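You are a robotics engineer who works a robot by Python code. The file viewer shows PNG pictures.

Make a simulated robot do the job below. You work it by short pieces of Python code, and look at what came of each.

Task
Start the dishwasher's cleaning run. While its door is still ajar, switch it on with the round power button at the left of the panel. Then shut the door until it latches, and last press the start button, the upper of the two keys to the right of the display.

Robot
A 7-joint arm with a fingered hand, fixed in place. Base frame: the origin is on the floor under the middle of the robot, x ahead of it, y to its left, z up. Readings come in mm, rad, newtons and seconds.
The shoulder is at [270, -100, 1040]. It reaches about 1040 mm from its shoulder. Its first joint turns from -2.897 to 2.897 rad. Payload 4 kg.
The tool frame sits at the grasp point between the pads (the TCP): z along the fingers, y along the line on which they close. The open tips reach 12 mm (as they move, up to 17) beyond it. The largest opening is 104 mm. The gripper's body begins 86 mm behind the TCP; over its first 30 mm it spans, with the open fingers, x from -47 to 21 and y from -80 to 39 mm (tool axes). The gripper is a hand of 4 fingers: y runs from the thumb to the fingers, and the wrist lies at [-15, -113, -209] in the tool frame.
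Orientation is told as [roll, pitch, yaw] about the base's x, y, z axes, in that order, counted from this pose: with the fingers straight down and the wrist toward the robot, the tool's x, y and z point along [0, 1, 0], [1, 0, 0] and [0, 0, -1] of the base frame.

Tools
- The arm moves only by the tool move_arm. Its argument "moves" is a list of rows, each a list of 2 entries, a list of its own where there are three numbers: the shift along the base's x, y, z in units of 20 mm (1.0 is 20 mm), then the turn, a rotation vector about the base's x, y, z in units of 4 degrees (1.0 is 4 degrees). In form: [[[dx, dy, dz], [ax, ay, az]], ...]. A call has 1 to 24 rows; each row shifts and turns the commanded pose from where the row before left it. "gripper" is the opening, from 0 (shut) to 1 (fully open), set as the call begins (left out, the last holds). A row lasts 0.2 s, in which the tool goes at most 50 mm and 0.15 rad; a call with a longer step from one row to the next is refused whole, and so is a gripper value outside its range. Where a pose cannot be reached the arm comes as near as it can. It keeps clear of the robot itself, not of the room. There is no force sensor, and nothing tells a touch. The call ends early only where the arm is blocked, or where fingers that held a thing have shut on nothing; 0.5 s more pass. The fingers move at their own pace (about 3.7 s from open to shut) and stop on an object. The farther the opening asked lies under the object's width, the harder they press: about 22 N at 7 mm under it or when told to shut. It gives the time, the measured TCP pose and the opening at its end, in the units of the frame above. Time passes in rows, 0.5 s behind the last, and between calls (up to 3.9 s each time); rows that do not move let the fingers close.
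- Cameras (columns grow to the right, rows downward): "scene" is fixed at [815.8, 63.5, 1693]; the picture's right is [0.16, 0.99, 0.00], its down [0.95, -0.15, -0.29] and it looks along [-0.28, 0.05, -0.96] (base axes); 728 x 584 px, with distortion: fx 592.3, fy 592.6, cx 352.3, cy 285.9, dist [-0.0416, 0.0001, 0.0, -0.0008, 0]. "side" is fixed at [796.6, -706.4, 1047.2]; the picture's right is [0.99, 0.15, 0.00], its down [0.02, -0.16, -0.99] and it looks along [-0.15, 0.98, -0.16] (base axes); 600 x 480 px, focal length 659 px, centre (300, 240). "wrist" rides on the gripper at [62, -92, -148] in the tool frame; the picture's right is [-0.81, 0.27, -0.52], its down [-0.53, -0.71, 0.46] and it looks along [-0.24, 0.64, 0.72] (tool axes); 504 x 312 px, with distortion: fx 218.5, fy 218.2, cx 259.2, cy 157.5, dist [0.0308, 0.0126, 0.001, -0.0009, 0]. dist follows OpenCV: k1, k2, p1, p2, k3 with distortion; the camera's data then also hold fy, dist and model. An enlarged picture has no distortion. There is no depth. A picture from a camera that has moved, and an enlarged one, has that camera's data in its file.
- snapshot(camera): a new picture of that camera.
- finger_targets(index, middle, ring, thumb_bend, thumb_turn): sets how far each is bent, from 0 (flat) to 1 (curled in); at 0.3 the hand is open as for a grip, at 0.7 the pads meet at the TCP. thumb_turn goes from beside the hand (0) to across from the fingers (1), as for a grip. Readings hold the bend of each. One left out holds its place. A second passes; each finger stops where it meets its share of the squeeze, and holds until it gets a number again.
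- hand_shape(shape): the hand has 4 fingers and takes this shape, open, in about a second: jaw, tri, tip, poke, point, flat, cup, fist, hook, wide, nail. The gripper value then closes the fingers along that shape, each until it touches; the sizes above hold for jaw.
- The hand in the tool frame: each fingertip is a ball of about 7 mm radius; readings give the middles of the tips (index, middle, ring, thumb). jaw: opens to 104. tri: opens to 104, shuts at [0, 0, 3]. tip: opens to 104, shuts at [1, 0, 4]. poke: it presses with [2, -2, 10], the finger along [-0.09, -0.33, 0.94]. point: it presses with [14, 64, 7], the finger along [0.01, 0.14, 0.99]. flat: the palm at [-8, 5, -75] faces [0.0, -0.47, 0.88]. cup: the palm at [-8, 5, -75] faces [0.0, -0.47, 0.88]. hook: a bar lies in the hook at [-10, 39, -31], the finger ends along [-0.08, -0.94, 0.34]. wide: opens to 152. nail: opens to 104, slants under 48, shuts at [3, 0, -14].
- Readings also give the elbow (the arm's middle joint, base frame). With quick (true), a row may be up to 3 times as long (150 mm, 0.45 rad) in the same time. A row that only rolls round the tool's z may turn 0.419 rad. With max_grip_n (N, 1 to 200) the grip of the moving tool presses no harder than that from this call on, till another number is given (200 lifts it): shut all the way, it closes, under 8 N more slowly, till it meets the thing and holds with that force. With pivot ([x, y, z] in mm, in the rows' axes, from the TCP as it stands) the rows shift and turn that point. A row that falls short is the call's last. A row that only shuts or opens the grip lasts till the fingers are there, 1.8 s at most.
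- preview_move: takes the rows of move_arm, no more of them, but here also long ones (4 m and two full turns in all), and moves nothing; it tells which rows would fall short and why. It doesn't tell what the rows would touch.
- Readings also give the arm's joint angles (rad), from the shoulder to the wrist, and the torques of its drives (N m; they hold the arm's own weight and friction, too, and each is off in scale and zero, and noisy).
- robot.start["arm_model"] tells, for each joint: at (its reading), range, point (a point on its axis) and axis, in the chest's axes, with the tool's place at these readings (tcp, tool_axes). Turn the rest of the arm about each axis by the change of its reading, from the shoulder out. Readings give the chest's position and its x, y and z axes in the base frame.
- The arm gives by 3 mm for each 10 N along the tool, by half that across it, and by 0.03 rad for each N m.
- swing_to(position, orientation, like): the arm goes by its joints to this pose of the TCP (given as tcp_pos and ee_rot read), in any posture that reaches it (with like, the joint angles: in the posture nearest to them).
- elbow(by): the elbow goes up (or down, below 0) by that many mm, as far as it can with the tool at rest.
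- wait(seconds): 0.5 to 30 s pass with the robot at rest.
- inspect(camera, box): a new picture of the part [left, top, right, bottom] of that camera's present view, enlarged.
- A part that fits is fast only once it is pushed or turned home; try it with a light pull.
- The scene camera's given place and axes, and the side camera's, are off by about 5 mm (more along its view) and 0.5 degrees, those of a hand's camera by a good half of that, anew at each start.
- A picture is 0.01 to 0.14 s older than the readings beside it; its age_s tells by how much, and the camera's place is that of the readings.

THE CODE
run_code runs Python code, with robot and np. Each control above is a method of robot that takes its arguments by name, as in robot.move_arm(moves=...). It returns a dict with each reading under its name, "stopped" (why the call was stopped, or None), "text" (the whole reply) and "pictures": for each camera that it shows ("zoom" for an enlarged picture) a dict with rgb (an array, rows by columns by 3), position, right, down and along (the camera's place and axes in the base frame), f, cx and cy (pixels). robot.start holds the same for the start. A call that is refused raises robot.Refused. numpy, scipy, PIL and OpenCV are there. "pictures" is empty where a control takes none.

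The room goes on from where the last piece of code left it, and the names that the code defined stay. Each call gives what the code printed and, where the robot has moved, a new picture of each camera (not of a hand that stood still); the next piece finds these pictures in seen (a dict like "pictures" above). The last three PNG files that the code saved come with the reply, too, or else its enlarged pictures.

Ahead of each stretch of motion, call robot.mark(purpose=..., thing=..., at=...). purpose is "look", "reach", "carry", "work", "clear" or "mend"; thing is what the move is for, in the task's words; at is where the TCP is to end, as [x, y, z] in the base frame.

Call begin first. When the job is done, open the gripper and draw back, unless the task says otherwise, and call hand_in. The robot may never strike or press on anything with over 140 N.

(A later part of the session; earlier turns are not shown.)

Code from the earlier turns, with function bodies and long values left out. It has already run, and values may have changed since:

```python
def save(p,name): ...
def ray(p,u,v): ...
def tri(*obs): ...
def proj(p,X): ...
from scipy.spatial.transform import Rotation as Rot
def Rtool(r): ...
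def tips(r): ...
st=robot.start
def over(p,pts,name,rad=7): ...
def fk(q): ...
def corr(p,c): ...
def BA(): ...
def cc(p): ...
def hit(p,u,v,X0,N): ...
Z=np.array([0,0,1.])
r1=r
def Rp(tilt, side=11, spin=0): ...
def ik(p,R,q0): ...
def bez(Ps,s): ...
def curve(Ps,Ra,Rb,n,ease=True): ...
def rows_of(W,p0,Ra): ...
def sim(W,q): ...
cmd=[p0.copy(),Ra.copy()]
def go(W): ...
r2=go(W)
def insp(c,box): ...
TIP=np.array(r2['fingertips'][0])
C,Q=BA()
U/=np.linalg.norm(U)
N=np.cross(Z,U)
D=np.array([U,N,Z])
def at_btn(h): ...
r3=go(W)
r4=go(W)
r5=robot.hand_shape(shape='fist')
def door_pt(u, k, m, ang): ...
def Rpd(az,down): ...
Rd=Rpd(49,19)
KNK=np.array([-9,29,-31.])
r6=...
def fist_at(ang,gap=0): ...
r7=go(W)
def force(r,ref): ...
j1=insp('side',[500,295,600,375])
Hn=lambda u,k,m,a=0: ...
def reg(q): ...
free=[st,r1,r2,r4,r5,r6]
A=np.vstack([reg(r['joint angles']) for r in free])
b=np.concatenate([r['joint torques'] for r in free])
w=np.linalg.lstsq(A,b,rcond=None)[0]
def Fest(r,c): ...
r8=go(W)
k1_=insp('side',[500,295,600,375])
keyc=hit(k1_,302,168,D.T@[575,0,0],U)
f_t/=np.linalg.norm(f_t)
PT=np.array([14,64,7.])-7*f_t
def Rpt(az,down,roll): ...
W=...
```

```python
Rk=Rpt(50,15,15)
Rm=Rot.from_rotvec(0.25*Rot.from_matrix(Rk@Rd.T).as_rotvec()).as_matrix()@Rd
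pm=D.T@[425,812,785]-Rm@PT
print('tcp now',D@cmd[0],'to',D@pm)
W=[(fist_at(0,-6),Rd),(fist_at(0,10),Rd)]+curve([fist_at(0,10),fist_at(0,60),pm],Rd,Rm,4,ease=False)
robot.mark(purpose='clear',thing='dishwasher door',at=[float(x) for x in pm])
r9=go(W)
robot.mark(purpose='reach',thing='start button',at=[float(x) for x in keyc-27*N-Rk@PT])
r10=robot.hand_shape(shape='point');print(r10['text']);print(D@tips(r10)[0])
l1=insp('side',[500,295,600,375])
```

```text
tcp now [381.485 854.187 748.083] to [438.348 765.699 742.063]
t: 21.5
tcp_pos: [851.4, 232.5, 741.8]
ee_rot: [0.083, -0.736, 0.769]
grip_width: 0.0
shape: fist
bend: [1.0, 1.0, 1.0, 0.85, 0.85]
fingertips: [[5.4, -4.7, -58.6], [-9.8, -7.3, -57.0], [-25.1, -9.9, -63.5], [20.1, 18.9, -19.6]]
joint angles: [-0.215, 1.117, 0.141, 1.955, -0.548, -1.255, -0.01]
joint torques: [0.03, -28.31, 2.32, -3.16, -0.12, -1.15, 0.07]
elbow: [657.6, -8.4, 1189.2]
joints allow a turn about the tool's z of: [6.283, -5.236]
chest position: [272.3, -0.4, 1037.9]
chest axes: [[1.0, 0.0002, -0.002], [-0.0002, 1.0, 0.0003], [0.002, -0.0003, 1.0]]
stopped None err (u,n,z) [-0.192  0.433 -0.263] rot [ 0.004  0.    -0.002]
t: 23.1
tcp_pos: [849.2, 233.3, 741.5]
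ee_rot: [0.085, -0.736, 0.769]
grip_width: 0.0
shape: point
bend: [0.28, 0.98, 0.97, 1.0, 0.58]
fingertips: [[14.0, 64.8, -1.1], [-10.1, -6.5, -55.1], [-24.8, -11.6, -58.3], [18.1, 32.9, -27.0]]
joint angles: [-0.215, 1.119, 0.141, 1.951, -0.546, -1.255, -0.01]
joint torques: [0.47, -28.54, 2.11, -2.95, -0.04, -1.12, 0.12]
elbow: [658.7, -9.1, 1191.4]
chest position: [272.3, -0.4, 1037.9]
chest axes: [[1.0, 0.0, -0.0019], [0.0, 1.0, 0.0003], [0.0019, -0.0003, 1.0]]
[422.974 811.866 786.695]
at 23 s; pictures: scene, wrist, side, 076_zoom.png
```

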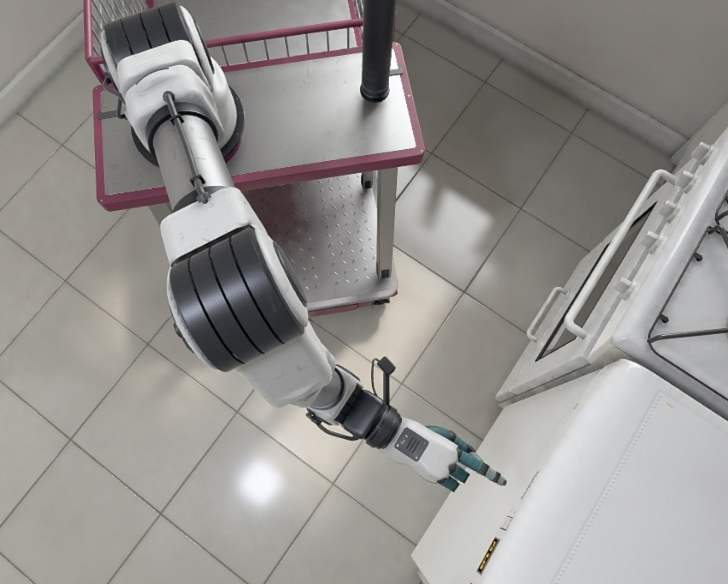

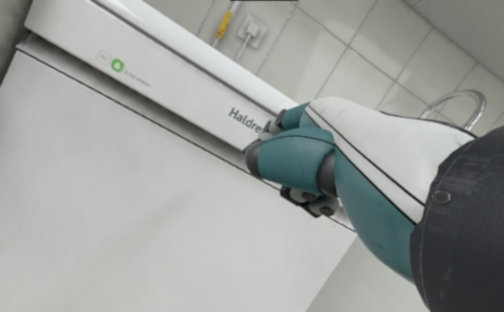

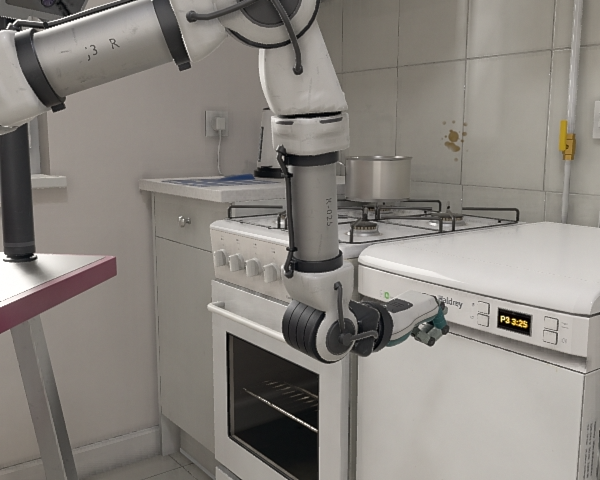

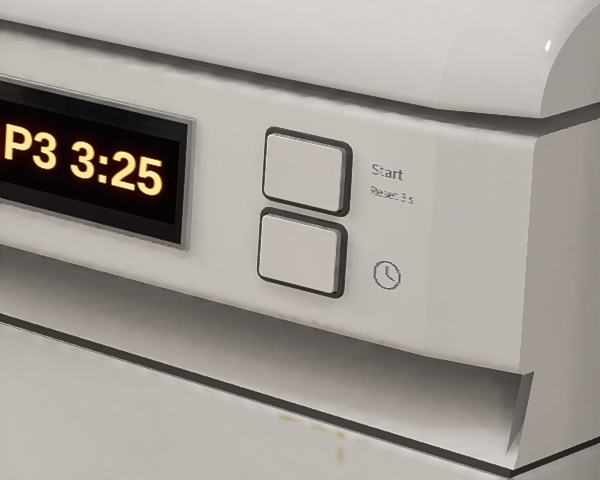

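```python
m0=insp('scene',[430,465,579,584]);T10=tips(r10);print('pred tip',proj(cc(m0),T10[0]))
Nk=Rot.from_euler('z',5,degrees=True).apply(N)
t0=cmd[0]+cmd[1]@PT;t1=keyc+1.0*Z-27*Nk
Wk=curve([t0,D.T@[545,803,796],t1],cmd[1],Rk,9)
W=[(p-R@PT,R) for p,R in Wk]
robot.mark(purpose='reach',thing='start button',at=[float(x) for x in W[-1][0]])
r11=go(W);T11=tips(r11);print('tip-key',D@(T11[0]-keyc))
m1=insp('side',[480,290,580,370]);m2=insp('wrist',[210,80,330,155]);m3=insp('scene',[400,487,521,584])
over(cc(m0),[T10[0]],'c0.png');over(cc(m1),[T11[0],keyc],'c1.png');over(cc(m2),[T11[0],keyc],'c2.png');over(cc(m3),[T11[0],keyc],'c3.png')
for p in (m1,m2,m3):print(proj(cc(p),T11[0]),proj(cc(p),keyc))
```

```text
pred tip [339.559  77.042]
t: 25.3
tcp_pos: [973.3, 159.6, 736.5]
ee_rot: [0.556, -1.092, 0.291]
grip_width: 0.0
shape: point
bend: [0.29, 1.0, 1.0, 0.98, 0.87]
fingertips: [[14.1, 62.7, 0.3], [-9.8, -6.3, -56.7], [-24.5, -8.4, -63.5], [17.5, 30.9, -27.7]]
joint angles: [-0.007, 1.414, 0.194, 1.511, -0.723, -1.506, 0.248]
joint torques: [0.69, -31.4, 2.8, -3.61, 0.07, -1.22, 0.02]
elbow: [696.1, -90.1, 1067.8]
joints allow a turn about the tool's z of: [5.061, -4.712]
chest position: [272.4, -0.7, 1037.9]
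chest axes: [[1.0, -0.0001, -0.002], [0.0001, 1.0, 0.0006], [0.002, -0.0006, 1.0]]
stopped None err (u,n,z) [-0.934 -0.854  0.275] rot [-0.003 -0.001  0.002]
tip-key [  0.94  -27.568   0.9  ]
[354.648 216.407] [422.171 198.139]
[221.716 252.368] [179.843 275.259]
[319.715 558.596] [419.814 628.722]
at 25 s; pictures: scene, wrist, side, c1.png, c2.png, c3.png
```

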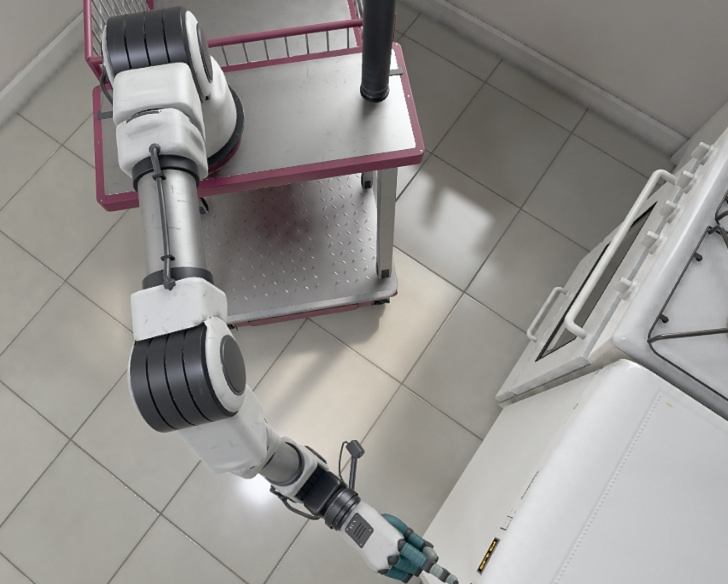

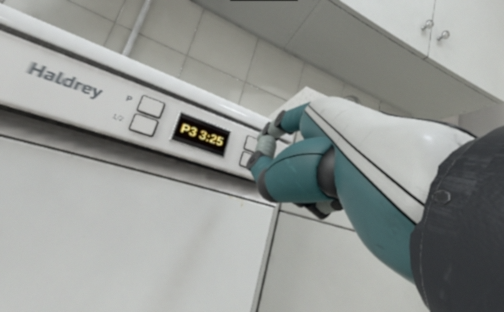

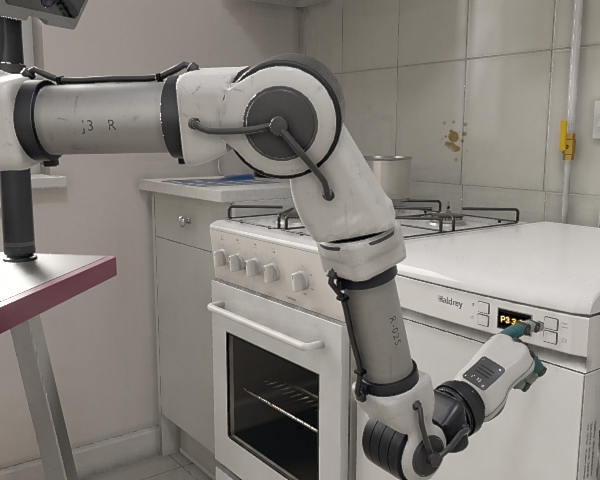

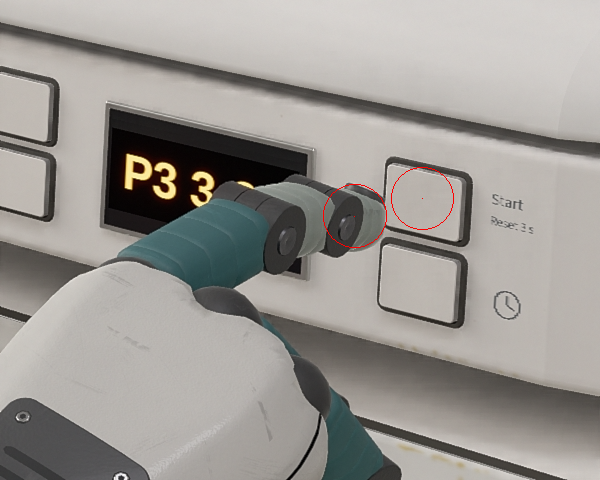

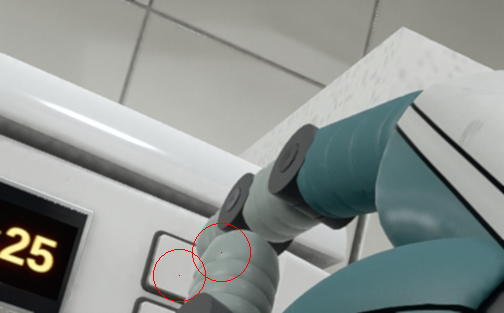

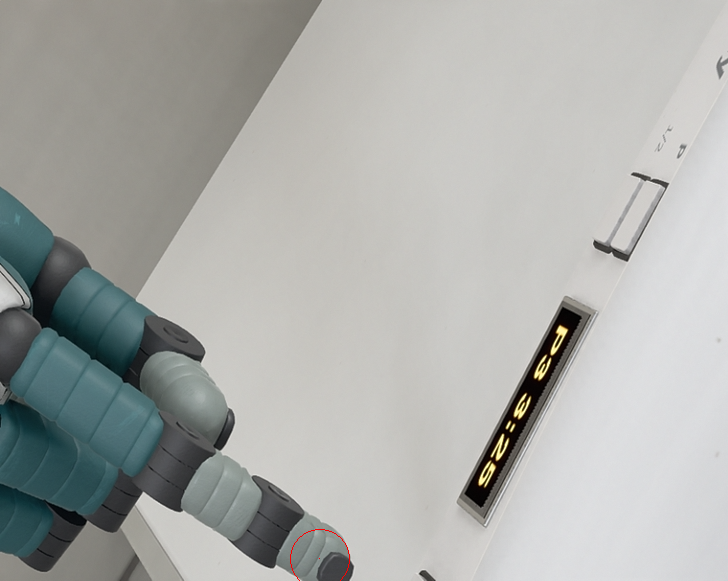

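```python
PT2=np.array(r11['fingertips'][0]);off=np.array(r11['tcp_pos'])-cmd[0]
def at_key(g): return keyc+1.3*Z-(7+g)*Nk-Rk@PT2-off
W=[(at_key(g),Rk) for g in (13,6,1,-3,-6,-6,-6,1,10,18)]
robot.mark(purpose='work',thing='start button',at=[float(x) for x in at_key(-6)])
r12=go(W);print('tip-key',D@(tips(r12)[0]-keyc))
n1=insp('side',[480,290,580,370]);n2=insp('wrist',[160,100,280,175])
```

```text
t: 27.7
tcp_pos: [976.0, 162.8, 736.3]
ee_rot: [0.567, -1.094, 0.28]
grip_width: 96.0
shape: point
bend: [0.29, 1.0, 1.0, 0.98, 0.87]
fingertips: [[13.2, 62.4, -0.3], [-9.8, -6.3, -56.7], [-24.5, -8.4, -63.5], [17.5, 30.9, -27.7]]
joint angles: [-0.01, 1.417, 0.201, 1.499, -0.717, -1.497, 0.253]
joint torques: [-0.12, -31.28, 2.93, -4.44, -0.08, -1.06, 0.12]
elbow: [693.8, -88.2, 1064.6]
joints allow a turn about the tool's z of: [5.061, -4.712]
chest position: [272.5, -0.6, 1037.9]
chest axes: [[1.0, 0.0002, -0.002], [-0.0002, 1.0, 0.0006], [0.002, -0.0006, 1.0]]
stopped None err (u,n,z) [-2.304  0.552 -0.281] rot [ 0.002 -0.001  0.   ]
tip-key [  1.696 -24.305   0.549]
at 28 s; pictures: scene, wrist, side, 085_zoom.png, 086_zoom.png
```

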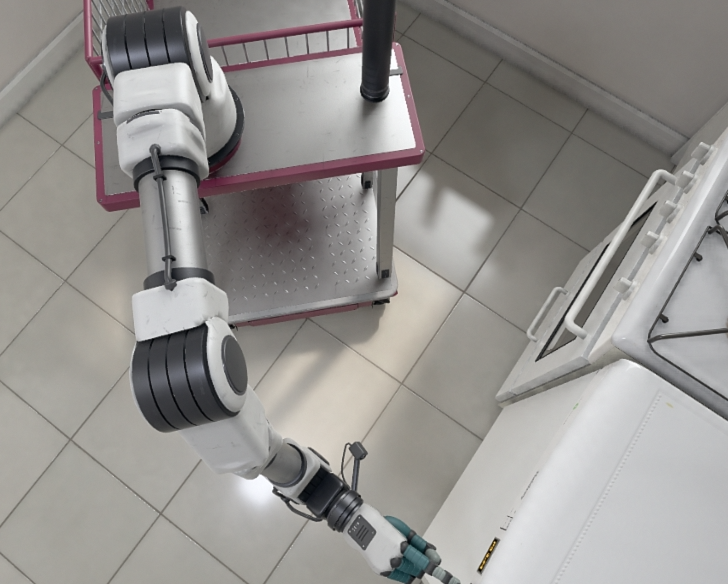

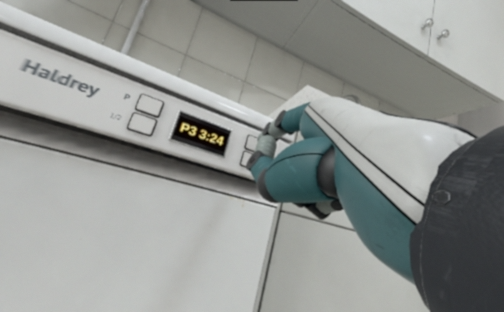

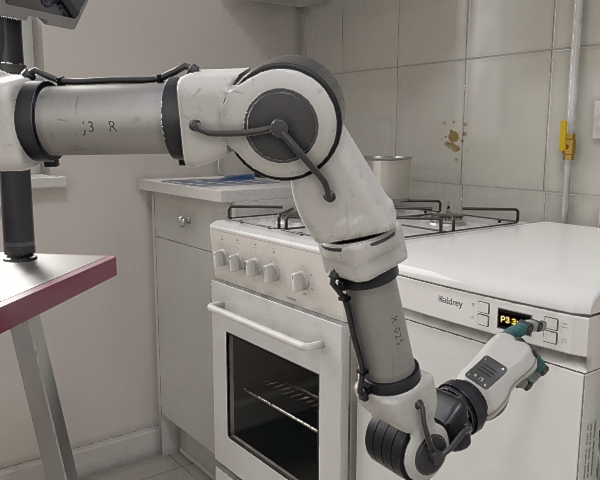

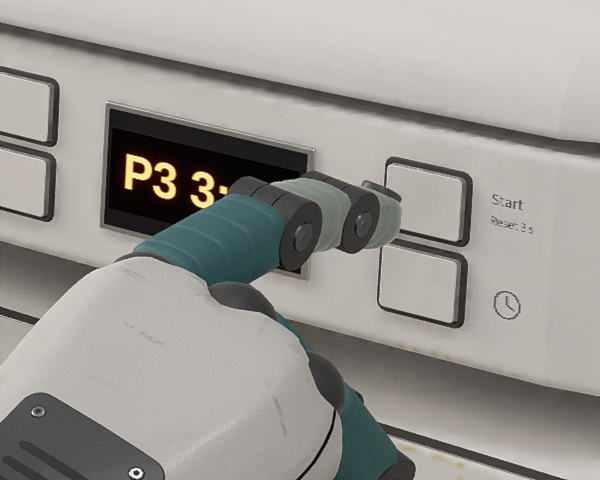

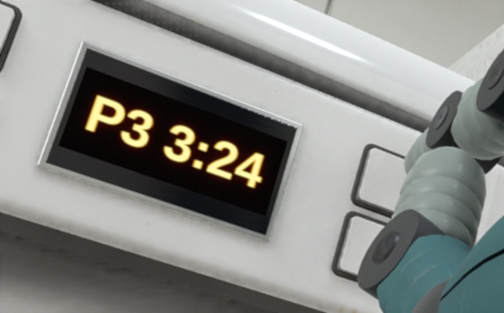

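```python
pe=cmd[0]-120*N+70*Z
W=curve([cmd[0],cmd[0]-70*N,pe],Rk,Rk,6)
pv=robot.preview_move(moves=rows_of(W,cmd[0],cmd[1]))['text'];print(pv)
if pv.startswith('every row'):
    robot.mark(purpose='clear',thing='start button',at=[float(x) for x in pe])
    r13=go(W)
    r14=robot.hand_shape(shape='jaw');print(r14['text']);print((tips(r14)@D.T).round())
    o1=insp('side',[460,280,600,392])
```

```text
every row is in reach
fingertips at the last pose, as now bent (base frame): [[911.0, 93.0, 866.0], [863.0, 27.0, 820.0], [869.0, 13.0, 817.0], [878.0, 73.0, 849.0]]
t: 29.3
tcp_pos: [891.2, 76.0, 807.2]
ee_rot: [0.567, -1.094, 0.28]
grip_width: 96.0
shape: point
bend: [0.29, 1.0, 1.0, 0.98, 0.87]
fingertips: [[13.2, 62.4, -0.3], [-9.8, -6.3, -56.7], [-24.5, -8.4, -63.5], [17.5, 30.9, -27.7]]
joint angles: [0.108, 1.194, 0.122, 1.922, -0.81, -1.696, 0.195]
joint torques: [1.16, -27.44, 1.61, -2.3, -0.13, -1.19, 0.05]
elbow: [675.0, -141.0, 1160.2]
joints allow a turn about the tool's z of: [6.283, -4.712]
chest position: [272.3, -0.9, 1037.9]
chest axes: [[1.0, 0.0, -0.002], [0.0, 1.0, 0.0008], [0.002, -0.0008, 1.0]]
stopped None err (u,n,z) [-0.974 -0.788  0.619] rot [ 0.002 -0.001  0.   ]
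t: 30.2
tcp_pos: [891.3, 75.5, 806.7]
ee_rot: [0.567, -1.094, 0.28]
grip_width: 92.1
shape: jaw
bend: [0.31, 0.37, 0.38, 0.31, 0.96]
fingertips: [[6.2, 57.8, 2.9], [-10.2, 49.8, 5.0], [-26.6, 48.4, 1.3], [0.9, -54.4, 3.2]]
joint angles: [0.108, 1.196, 0.122, 1.92, -0.813, -1.696, 0.195]
joint torques: [0.71, -28.51, 1.69, -2.01, -0.01, -1.26, 0.02]
elbow: [678.5, -140.8, 1157.1]
chest position: [273.3, -1.3, 1037.9]
chest axes: [[1.0, 0.0, -0.002], [0.0, 1.0, 0.0008], [0.002, -0.0008, 1.0]]
[[584. 709. 858.]
 [598. 708. 846.]
 [614. 704. 843.]
 [564. 664. 757.]]
at 31 s; pictures: scene, wrist, side, 091_zoom.png
```

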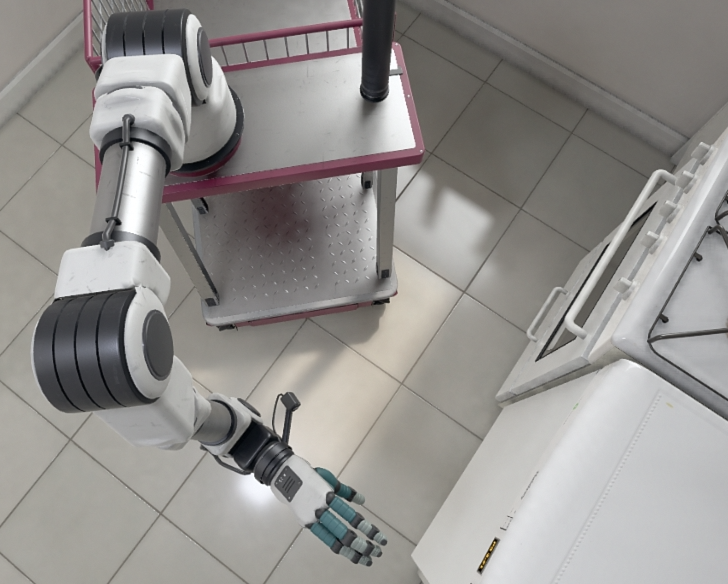

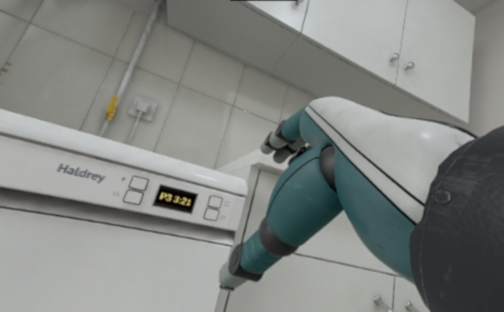

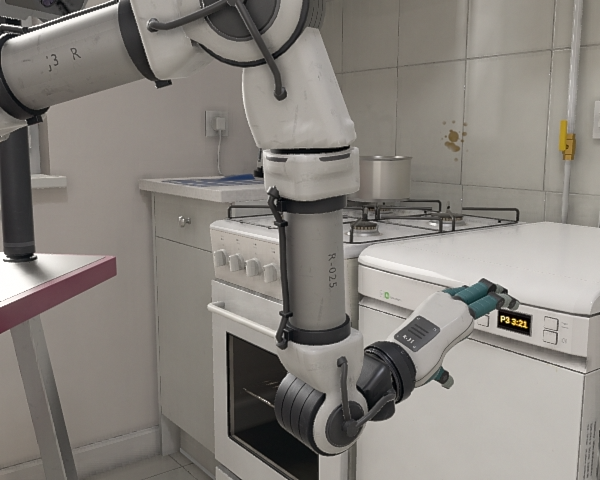

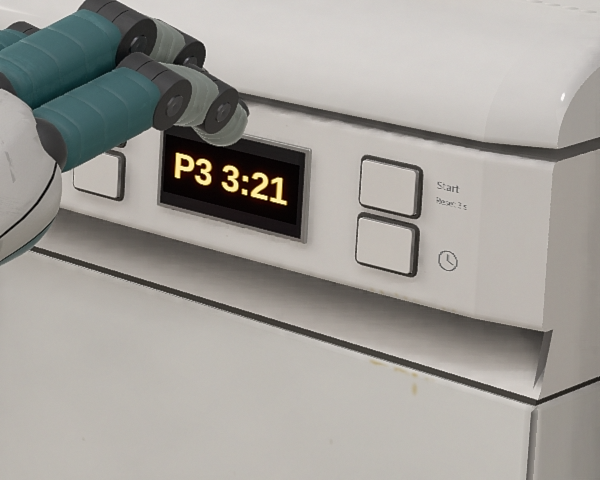

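Request:
hand_in()

```text
Handed in.
```

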